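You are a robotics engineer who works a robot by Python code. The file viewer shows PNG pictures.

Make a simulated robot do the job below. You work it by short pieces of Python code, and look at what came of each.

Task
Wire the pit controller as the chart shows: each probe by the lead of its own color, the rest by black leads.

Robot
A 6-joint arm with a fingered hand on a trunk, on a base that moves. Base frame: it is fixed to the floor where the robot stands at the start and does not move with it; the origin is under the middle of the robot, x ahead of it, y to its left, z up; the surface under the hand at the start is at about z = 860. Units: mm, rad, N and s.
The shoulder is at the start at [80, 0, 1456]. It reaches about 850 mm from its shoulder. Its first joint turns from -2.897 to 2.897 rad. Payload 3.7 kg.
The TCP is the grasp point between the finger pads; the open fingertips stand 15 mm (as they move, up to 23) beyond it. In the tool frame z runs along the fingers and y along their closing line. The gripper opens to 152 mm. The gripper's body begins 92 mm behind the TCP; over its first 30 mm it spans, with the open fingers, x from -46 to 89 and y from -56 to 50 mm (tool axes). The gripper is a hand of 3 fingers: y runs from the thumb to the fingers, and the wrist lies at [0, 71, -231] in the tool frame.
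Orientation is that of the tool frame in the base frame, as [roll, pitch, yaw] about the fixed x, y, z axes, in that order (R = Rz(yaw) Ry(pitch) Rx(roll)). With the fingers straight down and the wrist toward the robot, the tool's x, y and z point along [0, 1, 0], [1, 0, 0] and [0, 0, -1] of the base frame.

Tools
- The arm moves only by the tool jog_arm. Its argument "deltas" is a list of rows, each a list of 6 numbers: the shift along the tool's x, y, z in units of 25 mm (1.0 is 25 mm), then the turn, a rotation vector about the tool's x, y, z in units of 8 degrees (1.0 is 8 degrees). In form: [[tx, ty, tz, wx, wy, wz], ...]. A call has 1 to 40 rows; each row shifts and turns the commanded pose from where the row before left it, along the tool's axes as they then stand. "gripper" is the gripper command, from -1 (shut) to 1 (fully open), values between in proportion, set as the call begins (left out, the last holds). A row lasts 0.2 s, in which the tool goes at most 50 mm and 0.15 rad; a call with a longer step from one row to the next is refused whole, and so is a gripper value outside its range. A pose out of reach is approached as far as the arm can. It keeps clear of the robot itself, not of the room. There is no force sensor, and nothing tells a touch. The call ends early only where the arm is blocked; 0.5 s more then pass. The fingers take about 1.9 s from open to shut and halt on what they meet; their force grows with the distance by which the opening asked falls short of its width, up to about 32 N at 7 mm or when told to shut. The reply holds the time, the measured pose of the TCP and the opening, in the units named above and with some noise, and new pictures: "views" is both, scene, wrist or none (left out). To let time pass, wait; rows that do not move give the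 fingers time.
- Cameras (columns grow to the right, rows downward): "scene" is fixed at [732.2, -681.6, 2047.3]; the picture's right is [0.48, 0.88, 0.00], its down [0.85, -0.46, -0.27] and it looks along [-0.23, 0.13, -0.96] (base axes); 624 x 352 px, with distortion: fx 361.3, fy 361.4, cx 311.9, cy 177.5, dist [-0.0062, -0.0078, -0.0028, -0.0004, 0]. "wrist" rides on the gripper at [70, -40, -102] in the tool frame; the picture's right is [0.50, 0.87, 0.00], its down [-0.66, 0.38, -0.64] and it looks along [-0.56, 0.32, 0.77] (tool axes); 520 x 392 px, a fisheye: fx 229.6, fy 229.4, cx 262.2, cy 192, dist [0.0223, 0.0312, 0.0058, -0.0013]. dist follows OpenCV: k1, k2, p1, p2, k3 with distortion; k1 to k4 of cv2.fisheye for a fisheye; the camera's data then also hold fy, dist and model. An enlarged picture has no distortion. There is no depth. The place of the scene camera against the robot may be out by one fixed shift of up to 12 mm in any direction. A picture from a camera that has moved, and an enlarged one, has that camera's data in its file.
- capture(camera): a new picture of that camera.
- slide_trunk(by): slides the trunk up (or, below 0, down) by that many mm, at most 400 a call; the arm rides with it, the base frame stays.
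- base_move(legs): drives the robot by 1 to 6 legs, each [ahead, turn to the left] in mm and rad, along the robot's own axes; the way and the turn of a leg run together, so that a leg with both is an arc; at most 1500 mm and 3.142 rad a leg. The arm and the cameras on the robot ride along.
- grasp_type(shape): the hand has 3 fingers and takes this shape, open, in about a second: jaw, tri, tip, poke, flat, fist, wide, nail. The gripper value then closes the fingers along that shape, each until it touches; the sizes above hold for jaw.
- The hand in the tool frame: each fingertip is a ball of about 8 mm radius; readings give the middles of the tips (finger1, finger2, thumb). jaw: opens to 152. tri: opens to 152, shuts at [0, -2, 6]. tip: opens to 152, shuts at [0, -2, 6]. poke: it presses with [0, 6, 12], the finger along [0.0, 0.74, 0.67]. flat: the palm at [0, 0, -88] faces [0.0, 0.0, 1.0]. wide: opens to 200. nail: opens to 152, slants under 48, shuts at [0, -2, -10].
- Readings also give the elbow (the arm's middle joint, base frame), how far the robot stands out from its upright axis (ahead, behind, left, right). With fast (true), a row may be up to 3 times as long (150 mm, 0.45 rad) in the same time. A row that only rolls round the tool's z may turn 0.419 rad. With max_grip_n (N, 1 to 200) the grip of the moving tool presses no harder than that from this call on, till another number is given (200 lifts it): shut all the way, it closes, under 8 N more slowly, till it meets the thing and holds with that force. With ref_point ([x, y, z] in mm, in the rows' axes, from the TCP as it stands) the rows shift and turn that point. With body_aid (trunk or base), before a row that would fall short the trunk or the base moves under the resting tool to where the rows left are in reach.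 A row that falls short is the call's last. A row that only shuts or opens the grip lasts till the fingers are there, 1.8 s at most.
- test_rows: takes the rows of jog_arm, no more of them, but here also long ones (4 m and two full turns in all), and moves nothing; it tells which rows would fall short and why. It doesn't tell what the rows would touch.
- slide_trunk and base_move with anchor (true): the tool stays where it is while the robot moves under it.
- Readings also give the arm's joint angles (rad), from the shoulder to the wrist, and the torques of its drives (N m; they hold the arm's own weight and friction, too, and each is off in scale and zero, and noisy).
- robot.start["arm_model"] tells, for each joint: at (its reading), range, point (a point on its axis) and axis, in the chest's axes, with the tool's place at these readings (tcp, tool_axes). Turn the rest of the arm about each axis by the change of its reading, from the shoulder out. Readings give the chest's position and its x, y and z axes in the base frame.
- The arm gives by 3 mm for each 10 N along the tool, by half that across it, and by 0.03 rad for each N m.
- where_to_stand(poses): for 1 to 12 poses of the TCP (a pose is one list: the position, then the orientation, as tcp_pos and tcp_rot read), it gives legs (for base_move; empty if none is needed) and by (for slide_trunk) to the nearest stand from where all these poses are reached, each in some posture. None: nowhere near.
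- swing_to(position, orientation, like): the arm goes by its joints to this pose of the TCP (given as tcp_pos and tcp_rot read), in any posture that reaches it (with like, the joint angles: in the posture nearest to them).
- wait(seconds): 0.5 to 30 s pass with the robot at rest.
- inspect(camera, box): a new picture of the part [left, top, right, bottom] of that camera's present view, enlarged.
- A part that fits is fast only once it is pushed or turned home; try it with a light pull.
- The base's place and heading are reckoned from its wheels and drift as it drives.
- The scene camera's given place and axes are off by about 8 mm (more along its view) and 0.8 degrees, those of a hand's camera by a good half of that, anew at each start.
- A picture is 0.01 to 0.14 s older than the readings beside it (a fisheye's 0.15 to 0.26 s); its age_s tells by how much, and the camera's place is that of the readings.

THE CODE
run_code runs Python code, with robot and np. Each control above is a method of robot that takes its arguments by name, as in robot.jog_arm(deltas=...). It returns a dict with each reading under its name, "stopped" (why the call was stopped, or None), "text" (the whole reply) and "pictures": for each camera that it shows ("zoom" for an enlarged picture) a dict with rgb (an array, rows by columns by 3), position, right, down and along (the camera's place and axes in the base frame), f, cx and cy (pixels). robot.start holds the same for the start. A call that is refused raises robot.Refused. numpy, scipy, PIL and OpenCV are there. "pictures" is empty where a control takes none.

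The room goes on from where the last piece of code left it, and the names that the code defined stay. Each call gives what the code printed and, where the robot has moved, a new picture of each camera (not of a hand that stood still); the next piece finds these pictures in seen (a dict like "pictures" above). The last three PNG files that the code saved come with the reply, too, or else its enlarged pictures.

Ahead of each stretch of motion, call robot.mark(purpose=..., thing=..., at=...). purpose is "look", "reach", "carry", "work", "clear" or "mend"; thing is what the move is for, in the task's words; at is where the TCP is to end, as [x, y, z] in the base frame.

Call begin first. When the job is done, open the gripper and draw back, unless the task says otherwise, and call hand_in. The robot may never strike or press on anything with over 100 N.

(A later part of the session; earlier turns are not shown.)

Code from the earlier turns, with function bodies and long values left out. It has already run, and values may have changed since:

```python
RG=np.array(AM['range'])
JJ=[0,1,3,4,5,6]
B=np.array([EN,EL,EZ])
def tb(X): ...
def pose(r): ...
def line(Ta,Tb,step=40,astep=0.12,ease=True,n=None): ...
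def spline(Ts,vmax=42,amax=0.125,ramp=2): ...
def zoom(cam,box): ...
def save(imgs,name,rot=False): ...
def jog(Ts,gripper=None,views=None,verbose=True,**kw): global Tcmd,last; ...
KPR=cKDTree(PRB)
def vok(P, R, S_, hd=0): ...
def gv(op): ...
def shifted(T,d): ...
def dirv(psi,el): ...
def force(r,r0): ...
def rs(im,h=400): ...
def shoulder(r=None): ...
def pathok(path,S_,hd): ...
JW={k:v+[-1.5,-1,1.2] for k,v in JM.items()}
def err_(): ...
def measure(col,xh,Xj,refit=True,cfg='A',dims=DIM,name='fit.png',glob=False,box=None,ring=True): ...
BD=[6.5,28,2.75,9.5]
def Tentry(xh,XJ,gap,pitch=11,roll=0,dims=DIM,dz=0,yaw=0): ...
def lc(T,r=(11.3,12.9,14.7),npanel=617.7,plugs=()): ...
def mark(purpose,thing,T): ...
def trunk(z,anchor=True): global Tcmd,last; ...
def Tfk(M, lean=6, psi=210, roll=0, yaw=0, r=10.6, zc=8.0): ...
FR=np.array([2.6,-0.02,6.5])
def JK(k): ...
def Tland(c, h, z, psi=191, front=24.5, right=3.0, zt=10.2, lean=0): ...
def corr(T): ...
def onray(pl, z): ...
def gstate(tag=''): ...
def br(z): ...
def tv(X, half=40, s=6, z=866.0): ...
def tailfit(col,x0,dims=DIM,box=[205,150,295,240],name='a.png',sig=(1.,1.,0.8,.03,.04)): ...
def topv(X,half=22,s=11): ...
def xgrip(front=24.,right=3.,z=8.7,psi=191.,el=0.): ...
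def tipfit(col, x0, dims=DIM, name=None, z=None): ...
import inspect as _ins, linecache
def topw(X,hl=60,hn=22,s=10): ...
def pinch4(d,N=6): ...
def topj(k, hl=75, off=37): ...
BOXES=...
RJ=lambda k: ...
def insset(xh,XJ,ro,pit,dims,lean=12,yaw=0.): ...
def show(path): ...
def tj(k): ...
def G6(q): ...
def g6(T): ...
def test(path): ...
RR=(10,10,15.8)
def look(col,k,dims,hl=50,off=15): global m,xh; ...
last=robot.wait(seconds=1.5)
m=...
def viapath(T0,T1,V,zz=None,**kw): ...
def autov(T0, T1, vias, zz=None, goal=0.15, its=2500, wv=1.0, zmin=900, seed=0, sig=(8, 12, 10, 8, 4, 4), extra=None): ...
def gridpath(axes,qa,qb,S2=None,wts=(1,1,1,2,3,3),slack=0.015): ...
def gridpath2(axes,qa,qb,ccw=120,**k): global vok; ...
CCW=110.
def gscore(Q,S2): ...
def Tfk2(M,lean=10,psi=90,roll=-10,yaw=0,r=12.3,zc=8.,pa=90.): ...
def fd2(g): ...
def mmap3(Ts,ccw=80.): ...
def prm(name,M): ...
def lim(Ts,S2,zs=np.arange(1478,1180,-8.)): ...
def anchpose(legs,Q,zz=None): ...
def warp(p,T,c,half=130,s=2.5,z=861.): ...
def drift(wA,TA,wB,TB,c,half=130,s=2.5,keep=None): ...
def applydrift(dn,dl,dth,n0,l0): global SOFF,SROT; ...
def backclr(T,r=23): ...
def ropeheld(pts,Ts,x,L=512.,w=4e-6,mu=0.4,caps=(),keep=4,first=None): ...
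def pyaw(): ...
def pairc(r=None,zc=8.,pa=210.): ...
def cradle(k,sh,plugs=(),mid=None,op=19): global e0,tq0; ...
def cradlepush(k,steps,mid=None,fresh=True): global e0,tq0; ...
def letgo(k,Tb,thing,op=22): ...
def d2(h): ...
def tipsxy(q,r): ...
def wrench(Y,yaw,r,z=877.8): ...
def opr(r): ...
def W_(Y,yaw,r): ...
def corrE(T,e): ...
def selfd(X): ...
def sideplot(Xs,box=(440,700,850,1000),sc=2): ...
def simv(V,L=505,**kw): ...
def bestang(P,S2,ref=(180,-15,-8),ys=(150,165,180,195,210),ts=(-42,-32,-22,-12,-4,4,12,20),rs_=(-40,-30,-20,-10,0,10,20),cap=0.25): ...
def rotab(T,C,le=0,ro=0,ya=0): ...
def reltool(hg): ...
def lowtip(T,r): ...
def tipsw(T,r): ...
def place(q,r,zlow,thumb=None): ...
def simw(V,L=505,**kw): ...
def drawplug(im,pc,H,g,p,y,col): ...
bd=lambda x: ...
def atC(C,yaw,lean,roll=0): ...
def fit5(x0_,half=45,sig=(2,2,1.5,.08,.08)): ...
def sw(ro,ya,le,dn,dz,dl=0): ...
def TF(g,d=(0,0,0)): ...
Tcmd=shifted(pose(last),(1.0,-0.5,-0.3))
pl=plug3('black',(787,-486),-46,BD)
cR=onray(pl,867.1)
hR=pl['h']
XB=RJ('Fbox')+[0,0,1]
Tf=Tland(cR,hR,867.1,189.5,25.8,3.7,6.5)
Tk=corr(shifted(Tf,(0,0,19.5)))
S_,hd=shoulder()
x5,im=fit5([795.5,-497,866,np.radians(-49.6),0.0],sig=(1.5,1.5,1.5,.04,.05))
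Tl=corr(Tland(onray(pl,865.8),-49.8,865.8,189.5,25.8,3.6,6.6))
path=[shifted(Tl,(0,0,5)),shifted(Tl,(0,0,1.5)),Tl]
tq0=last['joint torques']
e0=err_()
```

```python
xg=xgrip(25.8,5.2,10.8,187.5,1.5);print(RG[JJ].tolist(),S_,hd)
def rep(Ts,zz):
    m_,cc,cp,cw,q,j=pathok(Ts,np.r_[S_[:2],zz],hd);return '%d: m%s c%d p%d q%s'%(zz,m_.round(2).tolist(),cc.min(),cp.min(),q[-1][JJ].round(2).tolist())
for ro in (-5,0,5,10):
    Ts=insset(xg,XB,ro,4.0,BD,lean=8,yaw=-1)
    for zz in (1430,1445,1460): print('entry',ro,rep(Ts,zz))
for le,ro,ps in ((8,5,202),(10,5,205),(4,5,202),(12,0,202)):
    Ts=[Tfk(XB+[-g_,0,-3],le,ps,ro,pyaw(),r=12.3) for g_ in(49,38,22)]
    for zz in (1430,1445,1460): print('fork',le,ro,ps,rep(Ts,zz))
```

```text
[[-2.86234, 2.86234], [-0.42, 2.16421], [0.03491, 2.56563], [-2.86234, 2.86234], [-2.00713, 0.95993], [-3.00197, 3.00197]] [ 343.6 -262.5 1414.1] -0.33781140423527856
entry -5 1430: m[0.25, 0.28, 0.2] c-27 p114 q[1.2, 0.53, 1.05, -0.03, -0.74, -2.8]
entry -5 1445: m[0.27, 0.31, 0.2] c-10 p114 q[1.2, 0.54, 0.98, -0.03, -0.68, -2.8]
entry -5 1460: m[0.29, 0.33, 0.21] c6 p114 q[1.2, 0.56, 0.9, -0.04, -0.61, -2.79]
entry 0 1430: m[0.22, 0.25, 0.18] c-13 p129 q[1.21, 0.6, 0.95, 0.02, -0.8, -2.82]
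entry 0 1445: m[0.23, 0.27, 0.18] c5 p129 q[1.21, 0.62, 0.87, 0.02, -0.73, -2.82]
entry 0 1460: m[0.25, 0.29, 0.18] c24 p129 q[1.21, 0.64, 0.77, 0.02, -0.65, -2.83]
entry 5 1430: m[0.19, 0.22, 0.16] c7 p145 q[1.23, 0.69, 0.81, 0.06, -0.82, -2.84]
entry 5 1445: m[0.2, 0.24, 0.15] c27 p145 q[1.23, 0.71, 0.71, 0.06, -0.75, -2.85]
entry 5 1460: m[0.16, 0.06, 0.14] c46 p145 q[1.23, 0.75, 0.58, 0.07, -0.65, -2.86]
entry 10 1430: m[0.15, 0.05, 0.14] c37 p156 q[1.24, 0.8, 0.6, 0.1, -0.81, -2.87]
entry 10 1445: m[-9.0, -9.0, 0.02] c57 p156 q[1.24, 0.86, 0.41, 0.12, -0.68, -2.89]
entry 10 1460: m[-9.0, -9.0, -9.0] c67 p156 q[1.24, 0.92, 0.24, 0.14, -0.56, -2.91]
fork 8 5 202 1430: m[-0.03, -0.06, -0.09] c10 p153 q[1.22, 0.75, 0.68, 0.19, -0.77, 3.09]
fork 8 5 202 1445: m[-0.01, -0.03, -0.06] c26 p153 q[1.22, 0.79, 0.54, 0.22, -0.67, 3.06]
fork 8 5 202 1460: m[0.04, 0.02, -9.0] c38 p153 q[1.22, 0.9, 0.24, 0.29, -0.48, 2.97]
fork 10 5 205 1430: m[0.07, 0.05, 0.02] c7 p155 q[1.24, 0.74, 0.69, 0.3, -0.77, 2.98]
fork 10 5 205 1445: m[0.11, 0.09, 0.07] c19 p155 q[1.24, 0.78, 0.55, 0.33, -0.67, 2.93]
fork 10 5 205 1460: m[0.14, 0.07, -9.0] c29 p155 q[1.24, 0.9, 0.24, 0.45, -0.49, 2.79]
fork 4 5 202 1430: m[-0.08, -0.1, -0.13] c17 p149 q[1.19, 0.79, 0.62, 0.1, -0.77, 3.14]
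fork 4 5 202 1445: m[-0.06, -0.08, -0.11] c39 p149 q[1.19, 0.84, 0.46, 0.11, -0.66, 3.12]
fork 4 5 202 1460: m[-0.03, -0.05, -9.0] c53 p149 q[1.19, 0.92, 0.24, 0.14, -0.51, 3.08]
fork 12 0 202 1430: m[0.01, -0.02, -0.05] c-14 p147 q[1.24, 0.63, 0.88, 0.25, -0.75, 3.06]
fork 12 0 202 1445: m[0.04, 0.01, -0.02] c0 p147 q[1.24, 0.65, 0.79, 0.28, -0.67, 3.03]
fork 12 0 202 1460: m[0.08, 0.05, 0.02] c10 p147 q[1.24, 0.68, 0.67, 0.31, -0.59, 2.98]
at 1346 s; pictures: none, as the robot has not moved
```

```python
for le,ro in ((8,-10),(12,-10),(12,-5),(16,-5),(12,0),(16,0),(16,-10)):
    Ts=[Tfk2(XB+[-g_,0,-3],le,90,ro,pyaw()) for g_ in(49,38,22)]
    for zz in (1430,1445,1460): print('fork90',le,ro,rep(Ts,zz),lc(Ts[1],r=(11,11,9),npanel=XB[0])[0])
print(KPR.data[(KPR.data[:,1]<-400)].min(0),KPR.data[(KPR.data[:,1]<-400)].max(0),BOXES)
```

```text
fork90 8 -10 1430: m[-9.0, -9.0, -9.0] c90 p121 q[1.06, 0.99, 0.24, -0.57, -1.41, -0.86] 13.900000000000002
fork90 8 -10 1445: m[-9.0, -9.0, -9.0] c90 p121 q[1.06, 0.97, 0.24, -0.57, -1.39, -0.84] 13.900000000000002
fork90 8 -10 1460: m[-9.0, -9.0, -9.0] c90 p121 q[1.06, 0.95, 0.24, -0.57, -1.38, -0.83] 13.900000000000002
fork90 12 -10 1430: m[-9.0, -9.0, -9.0] c82 p126 q[1.09, 0.98, 0.24, -0.52, -1.35, -0.89] 17.7
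fork90 12 -10 1445: m[-9.0, -9.0, -9.0] c82 p126 q[1.09, 0.96, 0.24, -0.52, -1.33, -0.87] 17.7
fork90 12 -10 1460: m[-9.0, -9.0, -9.0] c82 p126 q[1.09, 0.94, 0.24, -0.52, -1.31, -0.86] 17.7
fork90 12 -5 1430: m[-9.0, -9.0, -9.0] c81 p138 q[1.11, 1.0, 0.24, -0.47, -1.42, -0.96] 18.7
fork90 12 -5 1445: m[-9.0, -9.0, -9.0] c81 p138 q[1.11, 0.98, 0.24, -0.48, -1.4, -0.95] 18.7
fork90 12 -5 1460: m[-9.0, -9.0, -9.0] c81 p138 q[1.11, 0.96, 0.24, -0.48, -1.38, -0.94] 18.7
fork90 16 -5 1430: m[-9.0, -9.0, -9.0] c73 p143 q[1.13, 1.0, 0.24, -0.42, -1.36, -0.99] 22.1
fork90 16 -5 1445: m[-9.0, -9.0, -9.0] c73 p143 q[1.13, 0.98, 0.24, -0.42, -1.35, -0.98] 22.1
fork90 16 -5 1460: m[-9.0, -9.0, -9.0] c73 p143 q[1.13, 0.96, 0.24, -0.42, -1.33, -0.97] 22.1
fork90 12 0 1430: m[-9.0, -9.0, -9.0] c81 p144 q[1.12, 1.02, 0.24, -0.44, -1.49, -1.02] 19.5
fork90 12 0 1445: m[-9.0, -9.0, -9.0] c81 p144 q[1.12, 1.0, 0.24, -0.44, -1.47, -1.02] 19.5
fork90 12 0 1460: m[-9.0, -9.0, -9.0] c81 p144 q[1.12, 0.98, 0.24, -0.44, -1.45, -1.01] 19.5
fork90 16 0 1430: m[-9.0, -9.0, -9.0] c73 p150 q[1.15, 1.01, 0.24, -0.38, -1.44, -1.05] 22.6
fork90 16 0 1445: m[-9.0, -9.0, -9.0] c73 p150 q[1.15, 0.99, 0.24, -0.38, -1.42, -1.04] 22.6
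fork90 16 0 1460: m[-9.0, -9.0, -9.0] c73 p150 q[1.15, 0.97, 0.24, -0.38, -1.4, -1.04] 22.6
fork90 16 -10 1430: m[0.08, -0.11, -9.0] c56 p132 q[1.12, 0.98, 0.24, -0.47, -1.29, -0.92] 21.400000000000002
fork90 16 -10 1445: m[-9.0, -9.0, -9.0] c75 p132 q[1.12, 0.96, 0.24, -0.47, -1.27, -0.91] 21.400000000000002
fork90 16 -10 1460: m[-9.0, -9.0, -9.0] c75 p132 q[1.12, 0.94, 0.24, -0.47, -1.25, -0.9] 21.400000000000002
[ 646.8 -617.7  940. ] [ 650.8 -542.7 1030. ] [(-484.1625, -86.1625, 612.4615, 680.4615), (-654.1625, -502.1625, 605.7860000000001, 673.7860000000001), (-749.1625, -666.1625, 602.85775, 670.85775), (-849.1625, -759.1625, 599.695, 667.695), (-59.1625, 80.8375, 620.2975, 688.2975), (100.8375, 185.8375, 623.38625, 691.38625), (190.8375, 275.8375, 626.20125, 694.20125)]
at 1346 s; pictures: none, as the robot has not moved
```

```python
ZZ=np.arange(1478,1290,-8.)
def scanT(Ts):
    SS=np.array([[S_[0],S_[1],z_] for z_ in ZZ]);M=np.full(len(ZZ),9.);C=np.full(len(ZZ),999.)
    for T in Ts:
        m_,cc,cp,cw,q=vok(tb(T[:3,3]),B@T[:3,:3],SS,hd);M=np.minimum(M,m_);C=np.minimum(C,cc)
    s=np.minimum(M,C/150);i=s.argmax();return '%.2f c%d @%d'%(M[i],C[i],ZZ[i])
for ps in (90,98):
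  for le in (8,14,20):
    print('fork',ps,le,[scanT([Tfk2(XB+[-g_,0,-3],le,ps,ro,pyaw()) for g_ in(49,38,24)]) for ro in (-20,-14,-8,0)])
for ps in (188,192,196,199,205,210):
  for le in (4,9,14):
    print('fork',ps,le,[scanT([Tfk(XB+[-g_,0,-3],le,ps,ro,pyaw(),r=12.3) for g_ in(49,38,24)]) for ro in (-10,-5,0,5)])
```

```text
fork 90 8 ['0.13 c25 @1430', '0.12 c18 @1398', '0.13 c10 @1350', '-9.00 c90 @1478']
fork 90 14 ['0.22 c21 @1446', '0.15 c20 @1422', '0.13 c8 @1382', '-0.00 c1 @1310']
fork 90 20 ['0.23 c28 @1462', '0.19 c23 @1438', '0.13 c16 @1406', '0.01 c-1 @1342']
fork 98 8 ['0.15 c25 @1438', '0.18 c15 @1406', '0.08 c15 @1374', '0.02 c10 @1294']
fork 98 14 ['0.22 c23 @1454', '0.20 c19 @1430', '0.14 c13 @1398', '0.04 c1 @1334']
fork 98 20 ['0.23 c31 @1470', '0.22 c23 @1446', '0.11 c24 @1422', '0.09 c0 @1358']
fork 188 4 ['0.36 c20 @1478', '0.23 c37 @1478', '0.19 c36 @1462', '0.17 c28 @1438']
fork 188 9 ['0.25 c11 @1478', '0.20 c24 @1478', '0.15 c33 @1470', '0.12 c18 @1438']
fork 188 14 ['0.10 c0 @1478', '0.07 c11 @1478', '0.06 c13 @1462', '0.07 c10 @1438']
fork 192 4 ['0.23 c19 @1478', '0.17 c35 @1478', '0.11 c35 @1462', '0.07 c40 @1446']
fork 192 9 ['0.10 c9 @1478', '0.05 c22 @1478', '0.03 c6 @1446', '0.02 c7 @1430']
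fork 192 14 ['-0.06 c-8 @1470', '-0.06 c-2 @1462', '-0.05 c-1 @1446', '-0.04 c1 @1430']
fork 196 4 ['0.08 c19 @1478', '0.03 c33 @1478', '-0.02 c44 @1470', '-0.04 c-1 @1414']
fork 196 9 ['-0.06 c-5 @1462', '-0.07 c-9 @1446', '-0.08 c-11 @1430', '-0.08 c-10 @1414']
fork 196 14 ['-0.12 c-9 @1470', '-0.12 c-3 @1462', '-0.08 c18 @1478', '-0.09 c22 @1462']
fork 199 4 ['-0.04 c18 @1478', '-0.08 c32 @1478', '-0.10 c-15 @1422', '-0.11 c-10 @1406']
fork 199 9 ['-0.12 c-14 @1454', '-0.12 c12 @1470', '-0.10 c32 @1478', '-0.11 c31 @1454']
fork 199 14 ['0.00 c-5 @1478', '0.01 c5 @1478', '0.05 c16 @1478', '0.03 c20 @1462']
fork 205 4 ['-0.11 c16 @1478', '-0.06 c30 @1478', '-0.02 c39 @1470', '-0.01 c39 @1446']
fork 205 9 ['0.07 c4 @1478', '0.09 c16 @1478', '0.10 c24 @1470', '0.06 c23 @1446']
fork 205 14 ['0.28 c-7 @1478', '0.27 c2 @1478', '0.08 c13 @1478', '0.10 c12 @1454']
fork 210 4 ['0.10 c14 @1478', '0.14 c28 @1478', '0.14 c32 @1462', '0.12 c31 @1438']
fork 210 9 ['0.29 c3 @1478', '0.26 c14 @1478', '0.13 c22 @1470', '0.12 c22 @1446']
fork 210 14 ['0.39 c-9 @1478', '0.26 c0 @1478', '0.14 c6 @1470', '0.15 c6 @1446']
at 1346 s; pictures: none, as the robot has not moved
```

```python
RO=4
mark('carry','black FAN lead, other plug',Tentry(xg,XB,10,4,RO,BD,yaw=-1))
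axes=[np.arange(520,681,20),np.arange(-440,-801,-24),np.arange(955,1110,25),[166,176,186],np.arange(-42,13,6),np.arange(-14,11,6)]
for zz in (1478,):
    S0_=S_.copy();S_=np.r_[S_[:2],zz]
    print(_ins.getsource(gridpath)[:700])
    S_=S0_
print(CCW)
```

```text
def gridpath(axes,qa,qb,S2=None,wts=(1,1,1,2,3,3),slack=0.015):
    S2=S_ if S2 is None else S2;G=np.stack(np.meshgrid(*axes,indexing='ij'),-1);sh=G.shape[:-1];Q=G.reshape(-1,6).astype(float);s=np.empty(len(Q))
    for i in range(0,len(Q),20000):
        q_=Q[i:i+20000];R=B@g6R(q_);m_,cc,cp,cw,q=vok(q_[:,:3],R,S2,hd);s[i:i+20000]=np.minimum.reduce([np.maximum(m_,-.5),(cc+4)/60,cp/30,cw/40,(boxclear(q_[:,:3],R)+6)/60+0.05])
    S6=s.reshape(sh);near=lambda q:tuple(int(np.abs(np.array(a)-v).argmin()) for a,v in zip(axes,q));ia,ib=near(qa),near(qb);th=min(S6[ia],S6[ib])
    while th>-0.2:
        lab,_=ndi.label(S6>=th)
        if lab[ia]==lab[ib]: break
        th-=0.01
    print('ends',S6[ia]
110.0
at 1346 s; pictures: none, as the robot has not moved
```

```python
path=[shifted(Tcmd,d_) for d_ in((0,0,3),(0,0,7),(-1.5,0.5,13),(-4,1.5,20))];assert show(path)
jog(path,gripper=gv(7.5),max_grip_n=7,verbose=False);gstate('up')
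xh=tipfit('black',xgrip(25.3,5.1,10.1,187.3,1),BD,name='a.png')
for zz in (1478,1445):
    print(zz)
    Qp,sp=gridpath2(axes,[660,-440,1005,166,0,-2],[560,-800,955,186,6,4],S2=np.r_[S_[:2],zz])
    for q_,v in zip(Qp[::3],sp[::3]): print(q_.astype(int).tolist(),round(v,2))
```

```text
rows 4 margin 0.22 at 0 chart 111 probes 70 wall 23 jump 0.08 q end [0.31, 0.71, 0.0, 0.79, -0.65, -1.76, -1.22]
up open 11.6 tips [[8.4, 5.3, 3.9], [-8.7, 5.4, 5.9], [0.3, -16.0, 6.7]] d23 23.2 z 895.1 err 2.0
front 25.5 right 5.7 z 10.6 psi 186.8 el 1.0 (17, 0.27) tip [-34.   -9.8  10.7]
1478
ends 0.14 0.21 bottleneck 0.14
[660, -440, 1005, 166, 0, -2] 0.14
[680, -464, 1030, 166, 0, -2] 0.13
[680, -536, 1030, 166, 0, -2] 0.17
[680, -584, 1055, 166, 0, -2] 0.2
[680, -656, 1055, 166, 0, -2] 0.35
[680, -680, 1055, 176, 6, -2] 0.39
[660, -728, 1055, 176, 6, -2] 0.47
[620, -752, 1055, 176, 6, -2] 0.38
[580, -776, 1055, 176, 6, -2] 0.34
[560, -800, 1030, 176, 6, -2] 0.4
[560, -800, 955, 176, 6, -2] 0.29
1445
ends 0.06 0.19 bottleneck 0.06
[660, -440, 1005, 166, 0, -2] 0.06
[660, -464, 1030, 176, 0, -2] 0.12
[660, -512, 1055, 176, 0, -2] 0.07
[660, -560, 1055, 176, 0, 4] 0.09
[660, -632, 1055, 176, 0, 4] 0.09
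[640, -680, 1055, 176, 0, 4] 0.3
[640, -728, 1055, 176, 6, 4] 0.33
[600, -752, 1055, 176, 6, 4] 0.25
[560, -776, 1055, 176, 6, 4] 0.22
[560, -800, 1005, 176, 6, 4] 0.31
[560, -800, 955, 186, 6, 4] 0.19
at 1347 s; pictures: scene, wrist, a.png
```

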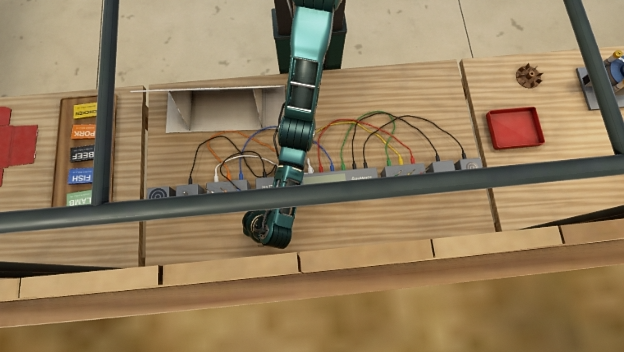

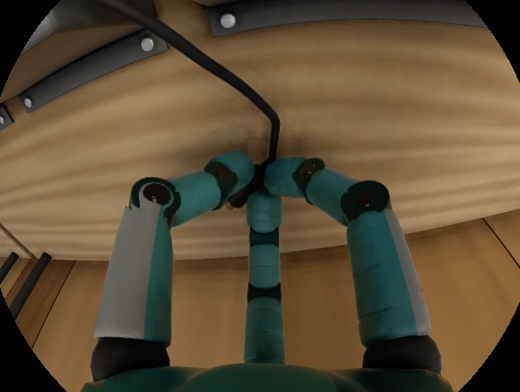

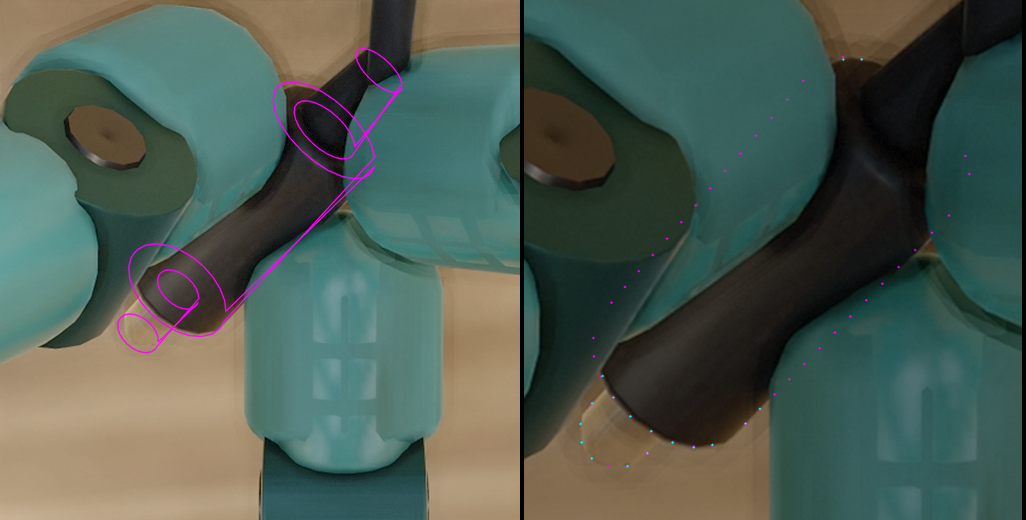

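```python
S2=np.r_[S_[:2],1478.]
axes=[np.arange(520,601,20),np.arange(-440,-801,-24),np.arange(955,1110,22),[160,173,186,199],np.arange(-48,13,6),np.arange(-20,11,6)]
Qp,sp=gridpath2(axes,[600,-464,1021,173,-24,-2],[560,-800,955,186,6,4],S2=S2)
for q_,v in zip(Qp[::2],sp[::2]): print(q_.astype(int).tolist(),round(v,2))
for P in ((780,-475,960),(740,-470,985),(700,-465,1000),(660,-465,1005),(620,-465,1005),(590,-475,1010),(580,-510,1030),(580,-550,1045),(580,-600,1045),(575,-660,1020),(568,-720,985)):
    print(P,bestang(P,S2,ref=(175,-10,0),ys=(140,152,164,176,188),ts=(-42,-35,-28,-21,-14,-7,0,7),rs_=(-21,-14,-7,0,7,14)))
```

```text
ends 0.05 0.21 bottleneck 0.05
[600, -464, 1021, 173, -24, -2] 0.05
[600, -512, 1021, 173, -24, -2] 0.13
[600, -536, 1043, 173, -24, -2] 0.15
[600, -560, 1043, 173, -24, 4] 0.11
[580, -584, 1043, 173, -24, 4] 0.21
[580, -608, 1043, 173, -18, 4] 0.17
[580, -656, 1043, 173, -18, 4] 0.34
[580, -680, 1043, 173, -12, 4] 0.31
[580, -704, 1043, 173, -6, 4] 0.31
[580, -728, 1043, 173, 0, 4] 0.32
[560, -728, 1043, 173, 6, 4] 0.18
[560, -752, 1021, 173, 6, 4] 0.27
[560, -752, 977, 173, 6, 4] 0.25
[560, -776, 955, 173, 6, 4] 0.27
[560, -800, 955, 186, 6, 4] 0.21
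(780, -475, 960) m 0.49 c122 [176, -7, 0]
(740, -470, 985) m 0.33 c 73 [176, -7, 0]
(700, -465, 1000) m 0.25 c 38 [176, -7, 0]
(660, -465, 1005) m 0.24 c 27 [176, -7, -7]
(620, -465, 1005) m 0.27 c 30 [176, -7, -14]
(590, -475, 1010) m 0.30 c 30 [176, -7, -14]
(580, -510, 1030) m 0.39 c 30 [176, -7, -21]
(580, -550, 1045) m 0.42 c 25 [176, 0, -21]
(580, -600, 1045) m 0.27 c 35 [176, -28, 0]
(575, -660, 1020) m 0.47 c 32 [176, -21, 0]
(568, -720, 985) m 0.54 c 40 [176, -14, 0]
at 1347 s; pictures: none, as the robot has not moved
```

```python
Tstart=shifted(Tcmd,(0,0,1478-S_[2]));Tend=shifted(Tentry(xh,XB,14,4,RO,BD,yaw=-1),(0,0,33));print(g6(Tstart),g6(Tend),gscore([g6(Tstart),g6(Tend)],S2))
V=autov(Tstart,Tend,[[705,-464,992,163,-6,0],[622,-464,1000,175,-10,-12],[580,-503,1025,176,-16,-14],[576,-590,1042,176,-24,-3],[570,-685,1012,178,-14,3]],zz=1478,wv=0.8,goal=0.24,its=2500)
pathA=viapath(Tstart,Tend,V,zz=1478,vmax=36,amax=0.13,ramp=2)
m_,cc,cp,cw,q,j=pathok(pathA,S2,hd);print(len(pathA),j)
for T,a,b,c_,qq in zip(pathA,m_,cc,cp,q): print(g6(T).round(0).astype(int).tolist(),round(a,2),int(b),int(c_),qq[JJ].round(2).tolist())
```

```text
[ 780.4 -473.   957.   140.    -0.1    0.1] [ 553.3 -787.7  942.4  185.8    5.     3.9] [ 0.2 -0.9]
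[[704.0, -471.0, 985.0, 169.0, -6.0, -8.0], [623.0, -483.0, 1006.0, 177.0, -13.0, -20.0], [603.0, -490.0, 1018.0, 183.0, -24.0, -25.0], [588.0, -592.0, 1075.0, 181.0, -36.0, -15.0], [569.0, -689.0, 1014.0, 183.0, -15.0, 3.0]]
222222222222222222222222222222222222333332222222222222222211 min 0.18
box [59, 54, 49, 45, 32, 14, 6, 16, 18, 14, 6, 5, 18, 17, 10, 7, 15, 39, 28, 12, 3, 2] margin 0.22 chart 26 probes 32 wall 32
22 0.17193886235401012
[777, -473, 959, 142, 0, 0] 0.24 136 75 [0.3, 0.68, 0.85, -0.67, -1.76, -1.28]
[768, -472, 962, 147, -1, -1] 0.24 118 69 [0.3, 0.62, 0.98, -0.7, -1.77, -1.38]
[754, -471, 968, 154, -2, -3] 0.24 93 64 [0.29, 0.54, 1.14, -0.75, -1.76, -1.53]
[737, -471, 974, 161, -3, -5] 0.26 69 63 [0.28, 0.46, 1.29, -0.8, -1.75, -1.67]
[713, -471, 982, 167, -5, -7] 0.27 47 61 [0.26, 0.37, 1.44, -0.86, -1.74, -1.81]
[680, -473, 991, 172, -7, -11] 0.27 32 47 [0.25, 0.28, 1.58, -0.94, -1.73, -1.93]
[647, -478, 999, 174, -10, -16] 0.28 29 40 [0.23, 0.19, 1.69, -1.02, -1.73, -2.0]
[620, -484, 1008, 178, -14, -21] 0.29 28 42 [0.22, 0.14, 1.74, -1.11, -1.72, -2.08]
[610, -487, 1013, 182, -20, -24] 0.27 30 43 [0.2, 0.16, 1.69, -1.18, -1.73, -2.15]
[601, -495, 1023, 183, -26, -25] 0.24 31 40 [0.22, 0.2, 1.62, -1.23, -1.76, -2.24]
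[596, -522, 1044, 182, -31, -23] 0.24 26 31 [0.3, 0.28, 1.58, -1.23, -1.77, -2.36]
[593, -552, 1062, 181, -34, -20] 0.25 28 37 [0.39, 0.35, 1.54, -1.21, -1.76, -2.47]
[590, -584, 1074, 181, -36, -16] 0.27 39 49 [0.48, 0.43, 1.48, -1.16, -1.73, -2.55]
[584, -615, 1069, 181, -34, -10] 0.33 45 48 [0.59, 0.47, 1.43, -1.04, -1.68, -2.61]
[580, -637, 1056, 181, -30, -5] 0.36 41 42 [0.68, 0.49, 1.43, -0.89, -1.63, -2.64]
[576, -655, 1040, 182, -24, -1] 0.34 35 43 [0.77, 0.51, 1.41, -0.74, -1.57, -2.66]
[572, -677, 1022, 183, -18, 2] 0.33 29 53 [0.87, 0.52, 1.36, -0.59, -1.48, -2.67]
[567, -705, 1003, 183, -12, 3] 0.32 27 74 [0.96, 0.54, 1.28, -0.47, -1.35, -2.68]
[562, -733, 983, 184, -6, 4] 0.31 28 100 [1.04, 0.57, 1.16, -0.35, -1.2, -2.69]
[557, -760, 963, 185, 0, 4] 0.28 38 128 [1.12, 0.62, 1.0, -0.24, -1.03, -2.72]
[555, -779, 949, 186, 3, 4] 0.24 51 146 [1.17, 0.67, 0.84, -0.17, -0.89, -2.76]
[553, -788, 942, 186, 5, 4] 0.22 60 155 [1.19, 0.71, 0.74, -0.12, -0.81, -2.78]
at 1347 s; pictures: none, as the robot has not moved
```

```python
trunk(1478,anchor=False);S_,hd=shoulder();print(err_())
Tm_=G6(V[2]);pathA=viapath(Tcmd,Tm_,V[:2],vmax=38,amax=0.135,ramp=2);assert show(pathA);test(pathA)
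jog(pathA,gripper=gv(7.5),max_grip_n=7);gstate()
xh=tipfit('black',xh,BD,name='a.png')
save([tv((590,-540),150,3,z=900)],'b.png')
```

```text
trunk [ 343.8 -262.1 1476.8] stopped None tool moved [ 1.7 -0.9 63.1]
[-1.5 -1.4  1.2]
222222222222222222222222222222222222222222222222222222222222 min 0.23
box [59, 54, 49, 47, 35, 17, 6, 14, 17, 17, 17] margin 0.23 chart 29 probes 41 wall 32
rows 11 margin 0.23 at 1 chart 29 probes 41 wall 32 jump 0.15 q end [0.2, 0.18, 0.0, 1.64, -1.22, -1.75, -2.21]
every row is in reach | fingertips at the last pose, as now bent (base frame): [[352.0, -681.0, 1017.0], [365.0, -689.0, 1009.0], [350.0, -703.0, 1020.0]]
stopped None | tcp(t) [ 601.  -489.  1019.3] err(t) [-2.4  1.2  1.5] roterr deg [-0.1 -0.1  0.1] open 12.1 t 1350.6
 open 12.1 tips [[8.4, 5.3, 3.9], [-8.5, 5.0, 3.6], [0.3, -16.0, 6.7]] d23 23.0 z 1019.3 err 1.5
front 25.1 right 5.6 z 11.2 psi 187.3 el 2.9 (13, 0.23) tip [-33.6 -10.   11.7]
at 1351 s; pictures: scene, wrist, a.png, b.png
```

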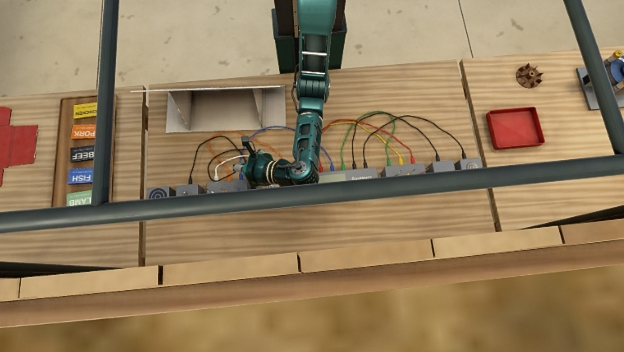

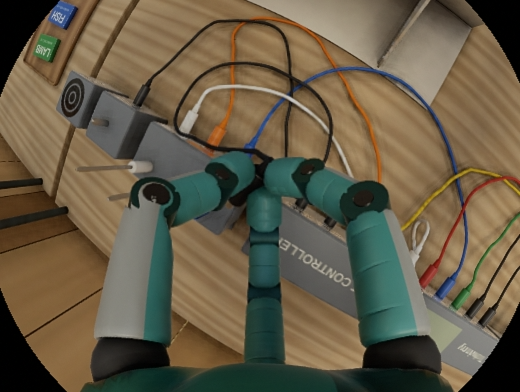

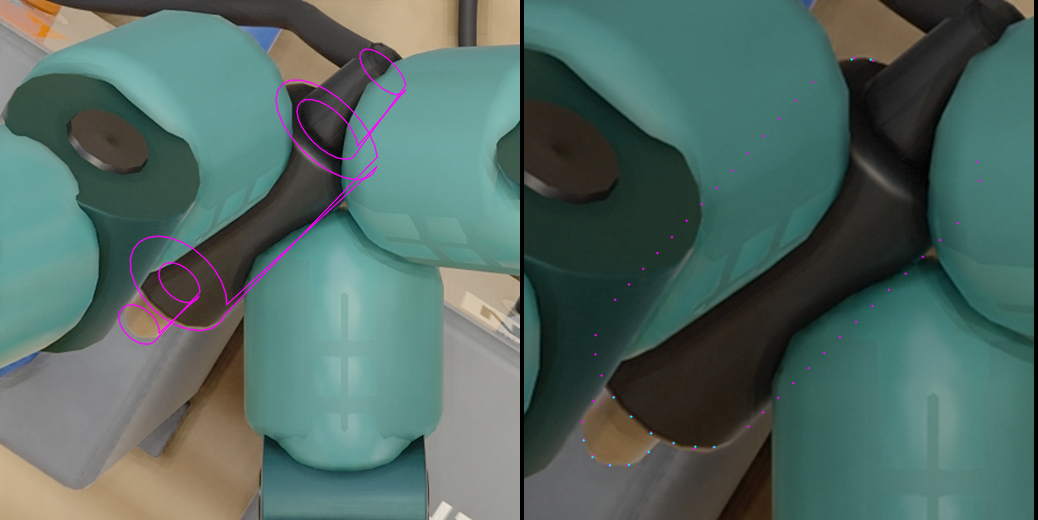

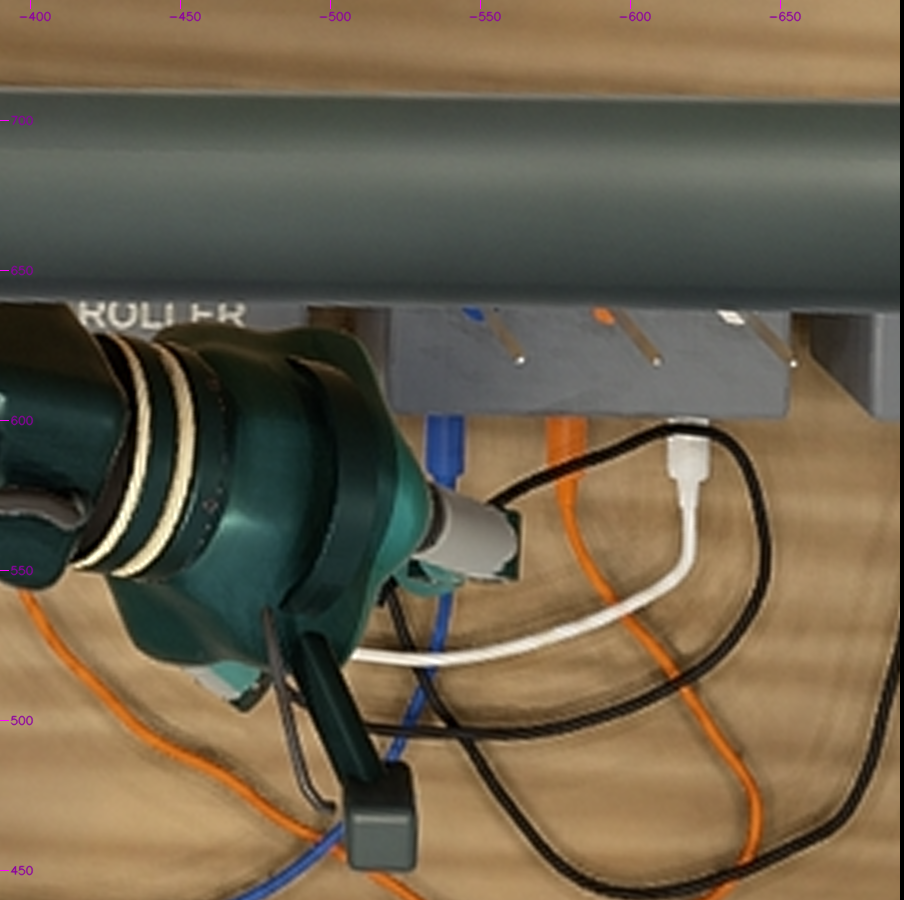

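```python
Tend=shifted(Tentry(xh,XB,15,3,RO,BD,yaw=-1),(0,0,33));print(g6(Tend))
pathA=viapath(Tcmd,Tend,V[3:],vmax=40,amax=0.14,ramp=2);assert show(pathA);test(pathA)
Tlow=shifted(Tend,(0,0,-33));print(rep([Tlow],1444),lc(Tlow,r=RR,npanel=XB[0]))
jog(pathA,gripper=gv(7.5),max_grip_n=7);gstate()
xh=tipfit('black',xh,BD,name='c.png')
save([br(zoom('wrist',[160,130,320,290])),rs(tv((570,-790),70,4,z=900),520)],'a.png')
```

```text
[ 552.4 -787.7  942.8  186.3    5.9    3.9]
222211122222222222222333333332222222222222222222222222222221 min 0.19
box [10, 2, 7, 17, 17, 9, 8, 28, 32, 14, 5, 3] margin 0.19 chart 25 probes 33 wall 128
rows 12 margin 0.19 at 11 chart 25 probes 33 wall 128 jump 0.19 q end [1.21, 0.7, 0.0, 0.77, -0.09, -0.82, -2.81]
every row is in reach | fingertips at the last pose, as now bent (base frame): [[189.0, -934.0, 939.0], [205.0, -939.0, 941.0], [190.0, -956.0, 936.0]]
1444: m[0.19] c24 p152 q[1.21, 0.7, 0.76, -0.09, -0.82, -2.81] [12.1 34.8]
stopped None | tcp(t) [ 550.  -787.4  942.7] err(t) [-2.4  0.3 -0.1] roterr deg [-0.1 -0.2 -0.3] open 11.9 t 1353.6
 open 11.9 tips [[8.1, 4.2, 3.6], [-8.5, 5.0, 3.6], [0.3, -16.0, 6.7]] d23 23.0 z 942.7 err -0.1
front 24.7 right 6.3 z 11.2 psi 187.2 el 3.2 (12, 0.2) tip [-33.2 -10.5  11.7]
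at 1354 s; pictures: scene, wrist, c.png, a.png
```

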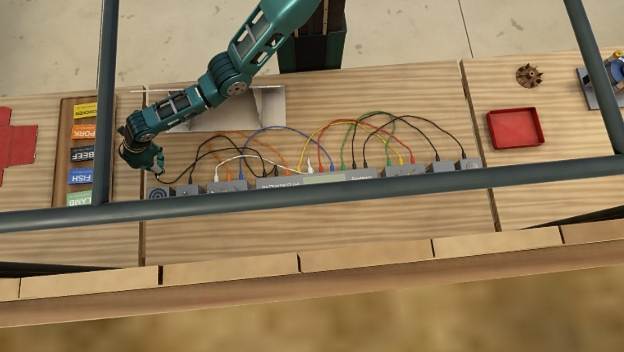

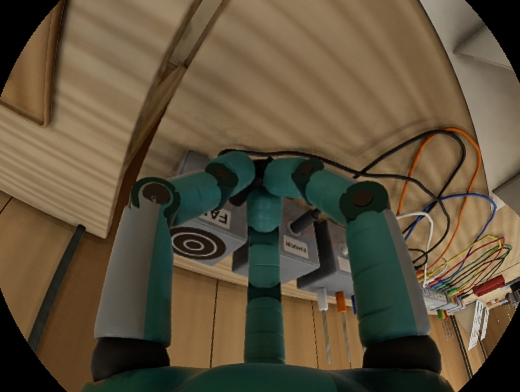

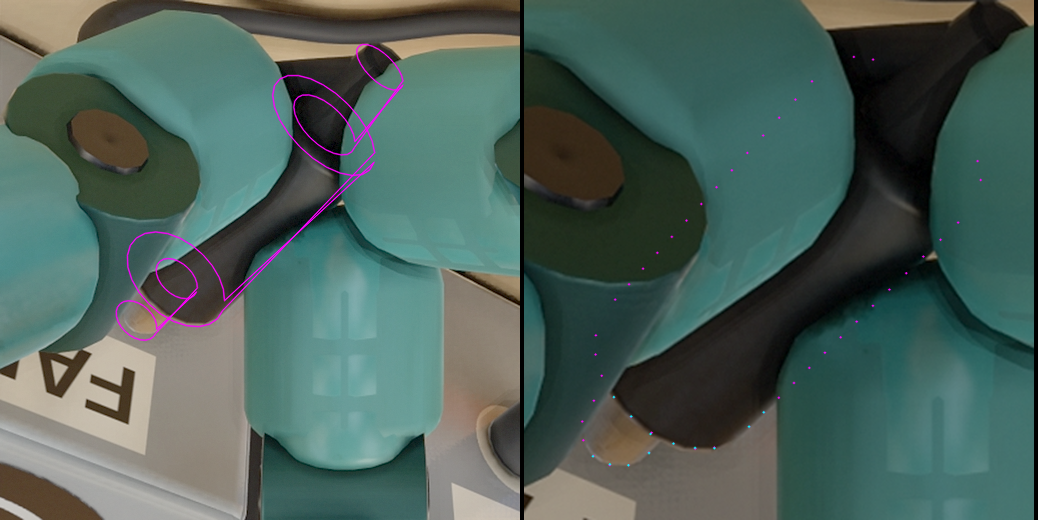

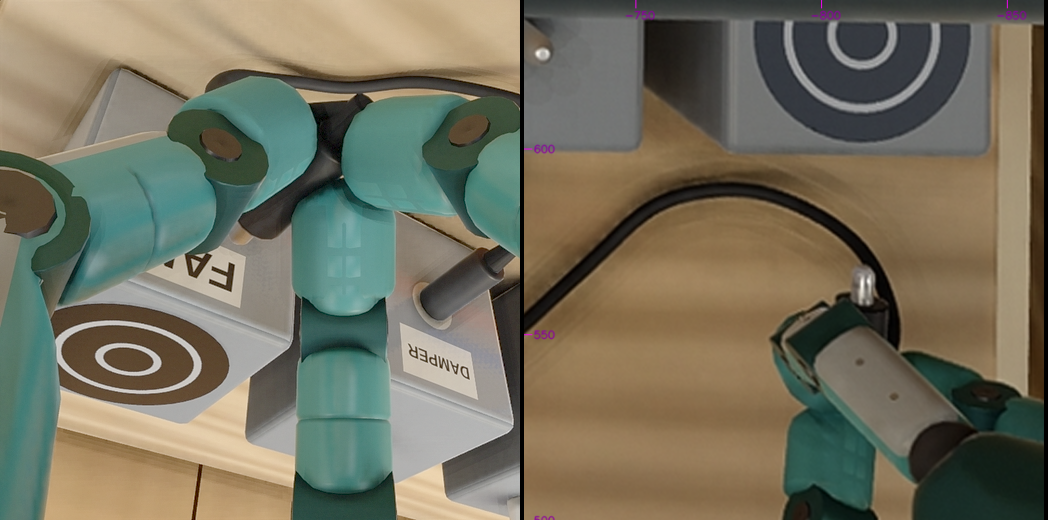

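```python
trunk(S_[2]-33,anchor=False);S_,hd=shoulder();print(err_())
XJ=XB+[5,0,0];PL=(RJ('Dbox')[1],)
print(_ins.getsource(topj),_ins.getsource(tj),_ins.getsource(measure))
look('black','Fbox',BD,off=0)
save([br(zoom('wrist',[160,110,330,280])),rs(tv((570,-790),70,4,z=900),520)],'c.png')
```

```text
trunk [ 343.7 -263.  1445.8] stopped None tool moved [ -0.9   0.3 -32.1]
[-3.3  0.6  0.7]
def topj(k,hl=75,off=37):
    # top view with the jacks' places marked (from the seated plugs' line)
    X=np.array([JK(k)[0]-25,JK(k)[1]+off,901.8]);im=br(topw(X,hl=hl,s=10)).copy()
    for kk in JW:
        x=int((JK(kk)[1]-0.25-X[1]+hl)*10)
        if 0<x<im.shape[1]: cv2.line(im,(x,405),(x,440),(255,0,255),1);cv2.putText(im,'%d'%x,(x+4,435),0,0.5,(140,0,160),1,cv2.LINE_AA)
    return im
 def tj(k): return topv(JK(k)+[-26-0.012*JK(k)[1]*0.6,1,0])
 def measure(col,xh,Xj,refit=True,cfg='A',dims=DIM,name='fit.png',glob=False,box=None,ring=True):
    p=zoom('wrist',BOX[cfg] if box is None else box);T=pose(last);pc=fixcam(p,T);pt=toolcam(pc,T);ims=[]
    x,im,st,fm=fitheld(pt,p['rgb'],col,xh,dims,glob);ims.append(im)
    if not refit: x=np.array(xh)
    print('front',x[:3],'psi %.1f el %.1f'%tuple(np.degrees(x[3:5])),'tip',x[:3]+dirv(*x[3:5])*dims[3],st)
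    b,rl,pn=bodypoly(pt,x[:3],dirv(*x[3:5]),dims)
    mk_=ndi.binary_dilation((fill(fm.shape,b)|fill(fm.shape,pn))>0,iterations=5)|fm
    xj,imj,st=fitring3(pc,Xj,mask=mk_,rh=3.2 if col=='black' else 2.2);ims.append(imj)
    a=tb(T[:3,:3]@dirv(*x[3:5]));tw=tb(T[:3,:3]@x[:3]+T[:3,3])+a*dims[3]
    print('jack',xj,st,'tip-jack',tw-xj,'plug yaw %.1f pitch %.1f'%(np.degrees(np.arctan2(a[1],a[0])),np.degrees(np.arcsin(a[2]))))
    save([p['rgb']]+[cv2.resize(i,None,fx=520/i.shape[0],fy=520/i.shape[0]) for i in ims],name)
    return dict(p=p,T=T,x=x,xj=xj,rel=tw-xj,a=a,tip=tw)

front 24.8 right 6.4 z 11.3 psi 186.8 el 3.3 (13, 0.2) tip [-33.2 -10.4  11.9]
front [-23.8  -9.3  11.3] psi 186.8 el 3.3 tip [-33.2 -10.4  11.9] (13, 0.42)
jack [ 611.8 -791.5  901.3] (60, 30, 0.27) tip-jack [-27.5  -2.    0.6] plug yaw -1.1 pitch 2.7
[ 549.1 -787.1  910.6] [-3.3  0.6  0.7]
at 1355 s; pictures: scene, wrist, a.png, b.png, c.png
```

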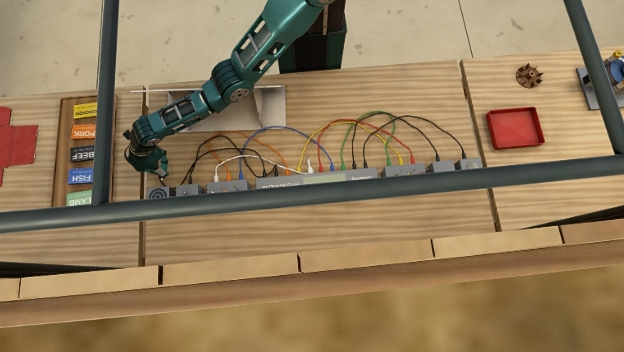

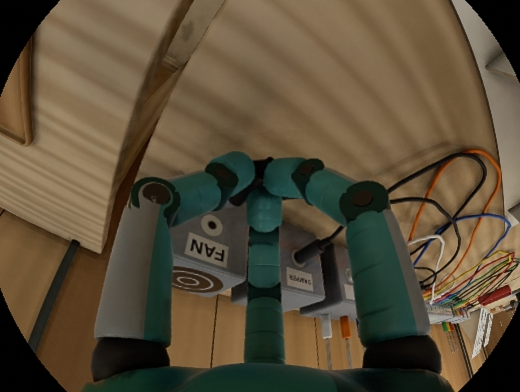

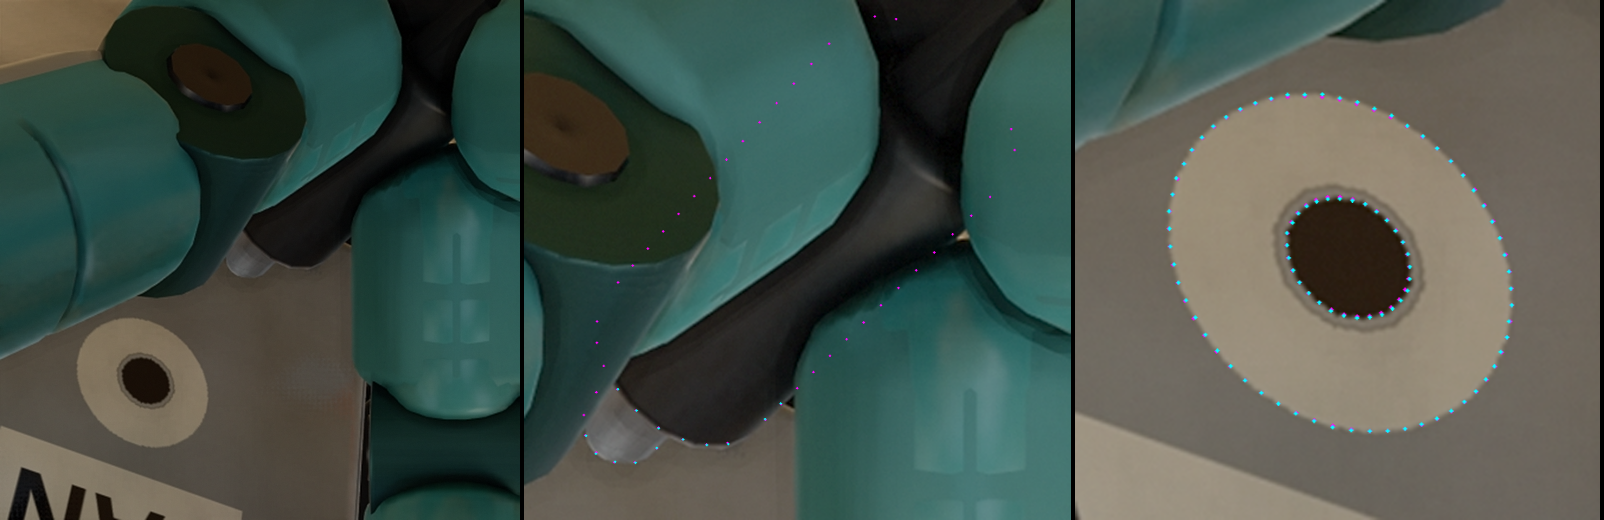

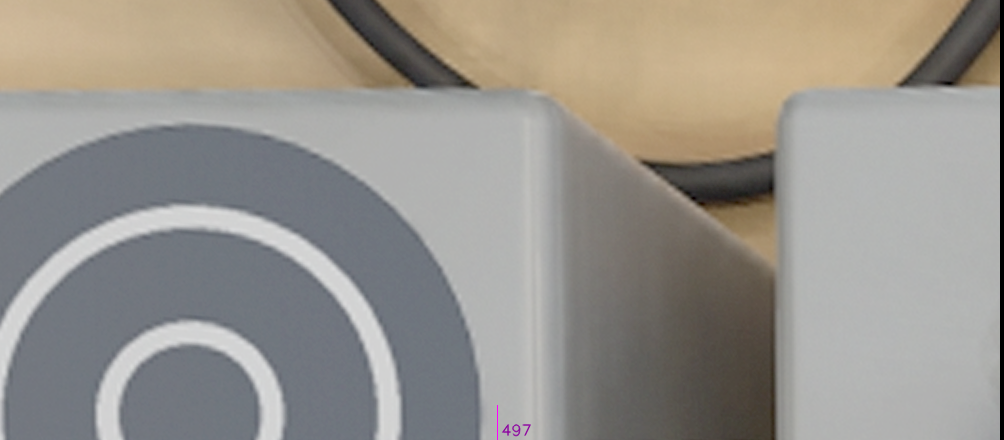

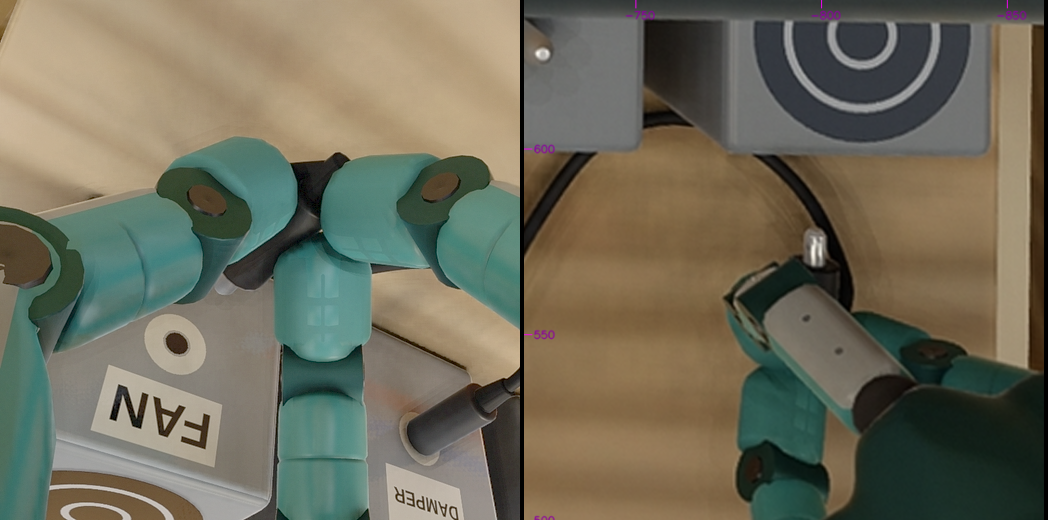

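```python
XJ=m['xj'].copy();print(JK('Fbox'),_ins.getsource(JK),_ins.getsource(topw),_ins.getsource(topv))
for ro in (0,2,4,6):
  for ya in (-1,2):
    Ts=insset(xh,XJ,ro,4.5,BD,lean=6,yaw=ya);Ts[2]=shifted(Ts[2],(2,0,0))
    print(ro,ya,rep(Ts,S_[2]),[lc(T,r=RR,npanel=XJ[0])[0].round(1) for T in Ts],scanT(Ts))
for le,ro in ((14,-20),(14,-24),(18,-20),(10,-24)):
    Ts=[Tfk2(XJ+[-g_,0,-3],le,90,ro,pyaw()) for g_ in(49,38,24)];print('fork90',le,ro,rep(Ts,S_[2]),scanT(Ts))
```

```text
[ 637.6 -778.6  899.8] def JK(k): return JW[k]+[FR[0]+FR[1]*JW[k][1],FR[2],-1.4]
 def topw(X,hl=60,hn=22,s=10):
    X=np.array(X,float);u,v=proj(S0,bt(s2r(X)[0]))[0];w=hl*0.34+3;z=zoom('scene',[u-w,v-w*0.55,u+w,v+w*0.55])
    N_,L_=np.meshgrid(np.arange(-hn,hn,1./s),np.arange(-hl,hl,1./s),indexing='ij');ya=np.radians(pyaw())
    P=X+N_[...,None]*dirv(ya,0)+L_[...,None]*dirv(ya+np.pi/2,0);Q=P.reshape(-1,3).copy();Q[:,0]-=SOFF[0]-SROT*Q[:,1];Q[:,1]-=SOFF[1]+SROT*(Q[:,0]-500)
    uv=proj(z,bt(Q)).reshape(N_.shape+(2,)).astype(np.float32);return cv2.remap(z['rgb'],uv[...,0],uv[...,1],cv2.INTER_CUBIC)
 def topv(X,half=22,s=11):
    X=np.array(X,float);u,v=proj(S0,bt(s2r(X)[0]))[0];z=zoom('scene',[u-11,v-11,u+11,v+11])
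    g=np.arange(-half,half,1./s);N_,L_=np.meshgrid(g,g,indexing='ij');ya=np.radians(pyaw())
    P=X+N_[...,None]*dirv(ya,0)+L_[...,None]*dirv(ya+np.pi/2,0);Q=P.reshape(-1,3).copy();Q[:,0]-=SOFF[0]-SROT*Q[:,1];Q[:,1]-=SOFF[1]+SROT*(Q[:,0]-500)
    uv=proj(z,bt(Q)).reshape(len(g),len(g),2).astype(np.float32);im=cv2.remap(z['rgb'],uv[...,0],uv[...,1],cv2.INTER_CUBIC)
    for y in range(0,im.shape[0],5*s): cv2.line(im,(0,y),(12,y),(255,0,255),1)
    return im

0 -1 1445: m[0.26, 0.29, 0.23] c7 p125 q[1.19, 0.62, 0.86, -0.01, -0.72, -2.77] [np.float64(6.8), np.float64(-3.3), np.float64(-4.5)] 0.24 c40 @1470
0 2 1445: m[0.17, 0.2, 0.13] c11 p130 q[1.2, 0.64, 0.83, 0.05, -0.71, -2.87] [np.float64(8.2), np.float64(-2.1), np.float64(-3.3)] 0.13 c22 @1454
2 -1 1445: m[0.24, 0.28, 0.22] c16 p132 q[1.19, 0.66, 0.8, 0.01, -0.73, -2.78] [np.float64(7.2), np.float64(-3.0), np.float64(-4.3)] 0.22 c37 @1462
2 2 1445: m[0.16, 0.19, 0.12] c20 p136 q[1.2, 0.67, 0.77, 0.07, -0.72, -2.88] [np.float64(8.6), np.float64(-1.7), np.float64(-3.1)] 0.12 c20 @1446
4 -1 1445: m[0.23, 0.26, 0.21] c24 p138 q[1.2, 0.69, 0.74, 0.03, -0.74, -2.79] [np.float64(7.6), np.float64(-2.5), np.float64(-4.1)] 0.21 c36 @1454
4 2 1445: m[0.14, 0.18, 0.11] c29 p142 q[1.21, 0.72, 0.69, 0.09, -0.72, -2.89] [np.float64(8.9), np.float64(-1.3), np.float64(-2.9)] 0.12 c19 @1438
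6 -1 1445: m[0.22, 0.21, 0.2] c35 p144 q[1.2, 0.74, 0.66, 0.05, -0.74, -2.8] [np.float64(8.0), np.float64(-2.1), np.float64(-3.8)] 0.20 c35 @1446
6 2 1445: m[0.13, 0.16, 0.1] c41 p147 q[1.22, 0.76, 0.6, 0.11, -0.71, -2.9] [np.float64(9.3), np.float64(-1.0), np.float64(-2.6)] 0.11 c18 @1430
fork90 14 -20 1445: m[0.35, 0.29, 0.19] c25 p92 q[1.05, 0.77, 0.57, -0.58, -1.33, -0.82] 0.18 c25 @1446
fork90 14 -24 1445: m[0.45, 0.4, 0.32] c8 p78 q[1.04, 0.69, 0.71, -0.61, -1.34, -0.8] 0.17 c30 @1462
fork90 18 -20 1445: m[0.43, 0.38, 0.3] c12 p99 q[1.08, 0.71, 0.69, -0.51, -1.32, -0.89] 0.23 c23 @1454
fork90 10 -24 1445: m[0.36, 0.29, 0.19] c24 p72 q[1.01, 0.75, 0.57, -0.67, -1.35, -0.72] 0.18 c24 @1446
at 1355 s; pictures: none, as the robot has not moved
```

```python
JW['Fb']=XJ-[FR[0]+FR[1]*XJ[1],FR[2],-1.4];RO=5
Tw_=Tentry(xh,XJ,7.5,7,RO,BD,yaw=2);Te=corr(Tw_)
path=spline([Tcmd,Te],vmax=8,amax=0.05,ramp=1);assert show(path);print(lc(Tw_,r=RR,npanel=XJ[0]))
jog(path,gripper=gv(7.5),max_grip_n=7);gstate()
look('black','Fb',BD,off=0)
```

```text
rows 4 margin 0.11 at 3 chart 27 probes 152 wall 301 jump 0.04 q end [1.21, 0.74, 0.0, 0.65, 0.04, -0.74, -2.89]
[ 9.2 32. ]
stopped None | tcp(t) [ 570.  -786.8  907.2] err(t) [-1.6  0.6  0.6] roterr deg [ 0.   0.1 -0.3] open 11.9 t 1355.9
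 open 11.9 tips [[8.1, 4.2, 3.6], [-8.5, 5.0, 3.6], [0.3, -16.0, 6.7]] d23 23.0 z 907.2 err 0.6
front 24.9 right 6.5 z 11.6 psi 186.6 el 3.2 (13, 0.32) tip [-33.5 -10.4  12.1]
front [-24.   -9.3  11.6] psi 186.6 el 3.2 tip [-33.5 -10.4  12.1] (13, 0.34)
jack [ 615.2 -791.1  900.2] (31, 18, 0.23) tip-jack [-8.9 -0.2  0.6] plug yaw 1.7 pitch 7.0
[ 570.  -786.8  907.2] [-1.6  0.6  0.6]
at 1356 s; pictures: scene, wrist, a.png, b.png
```

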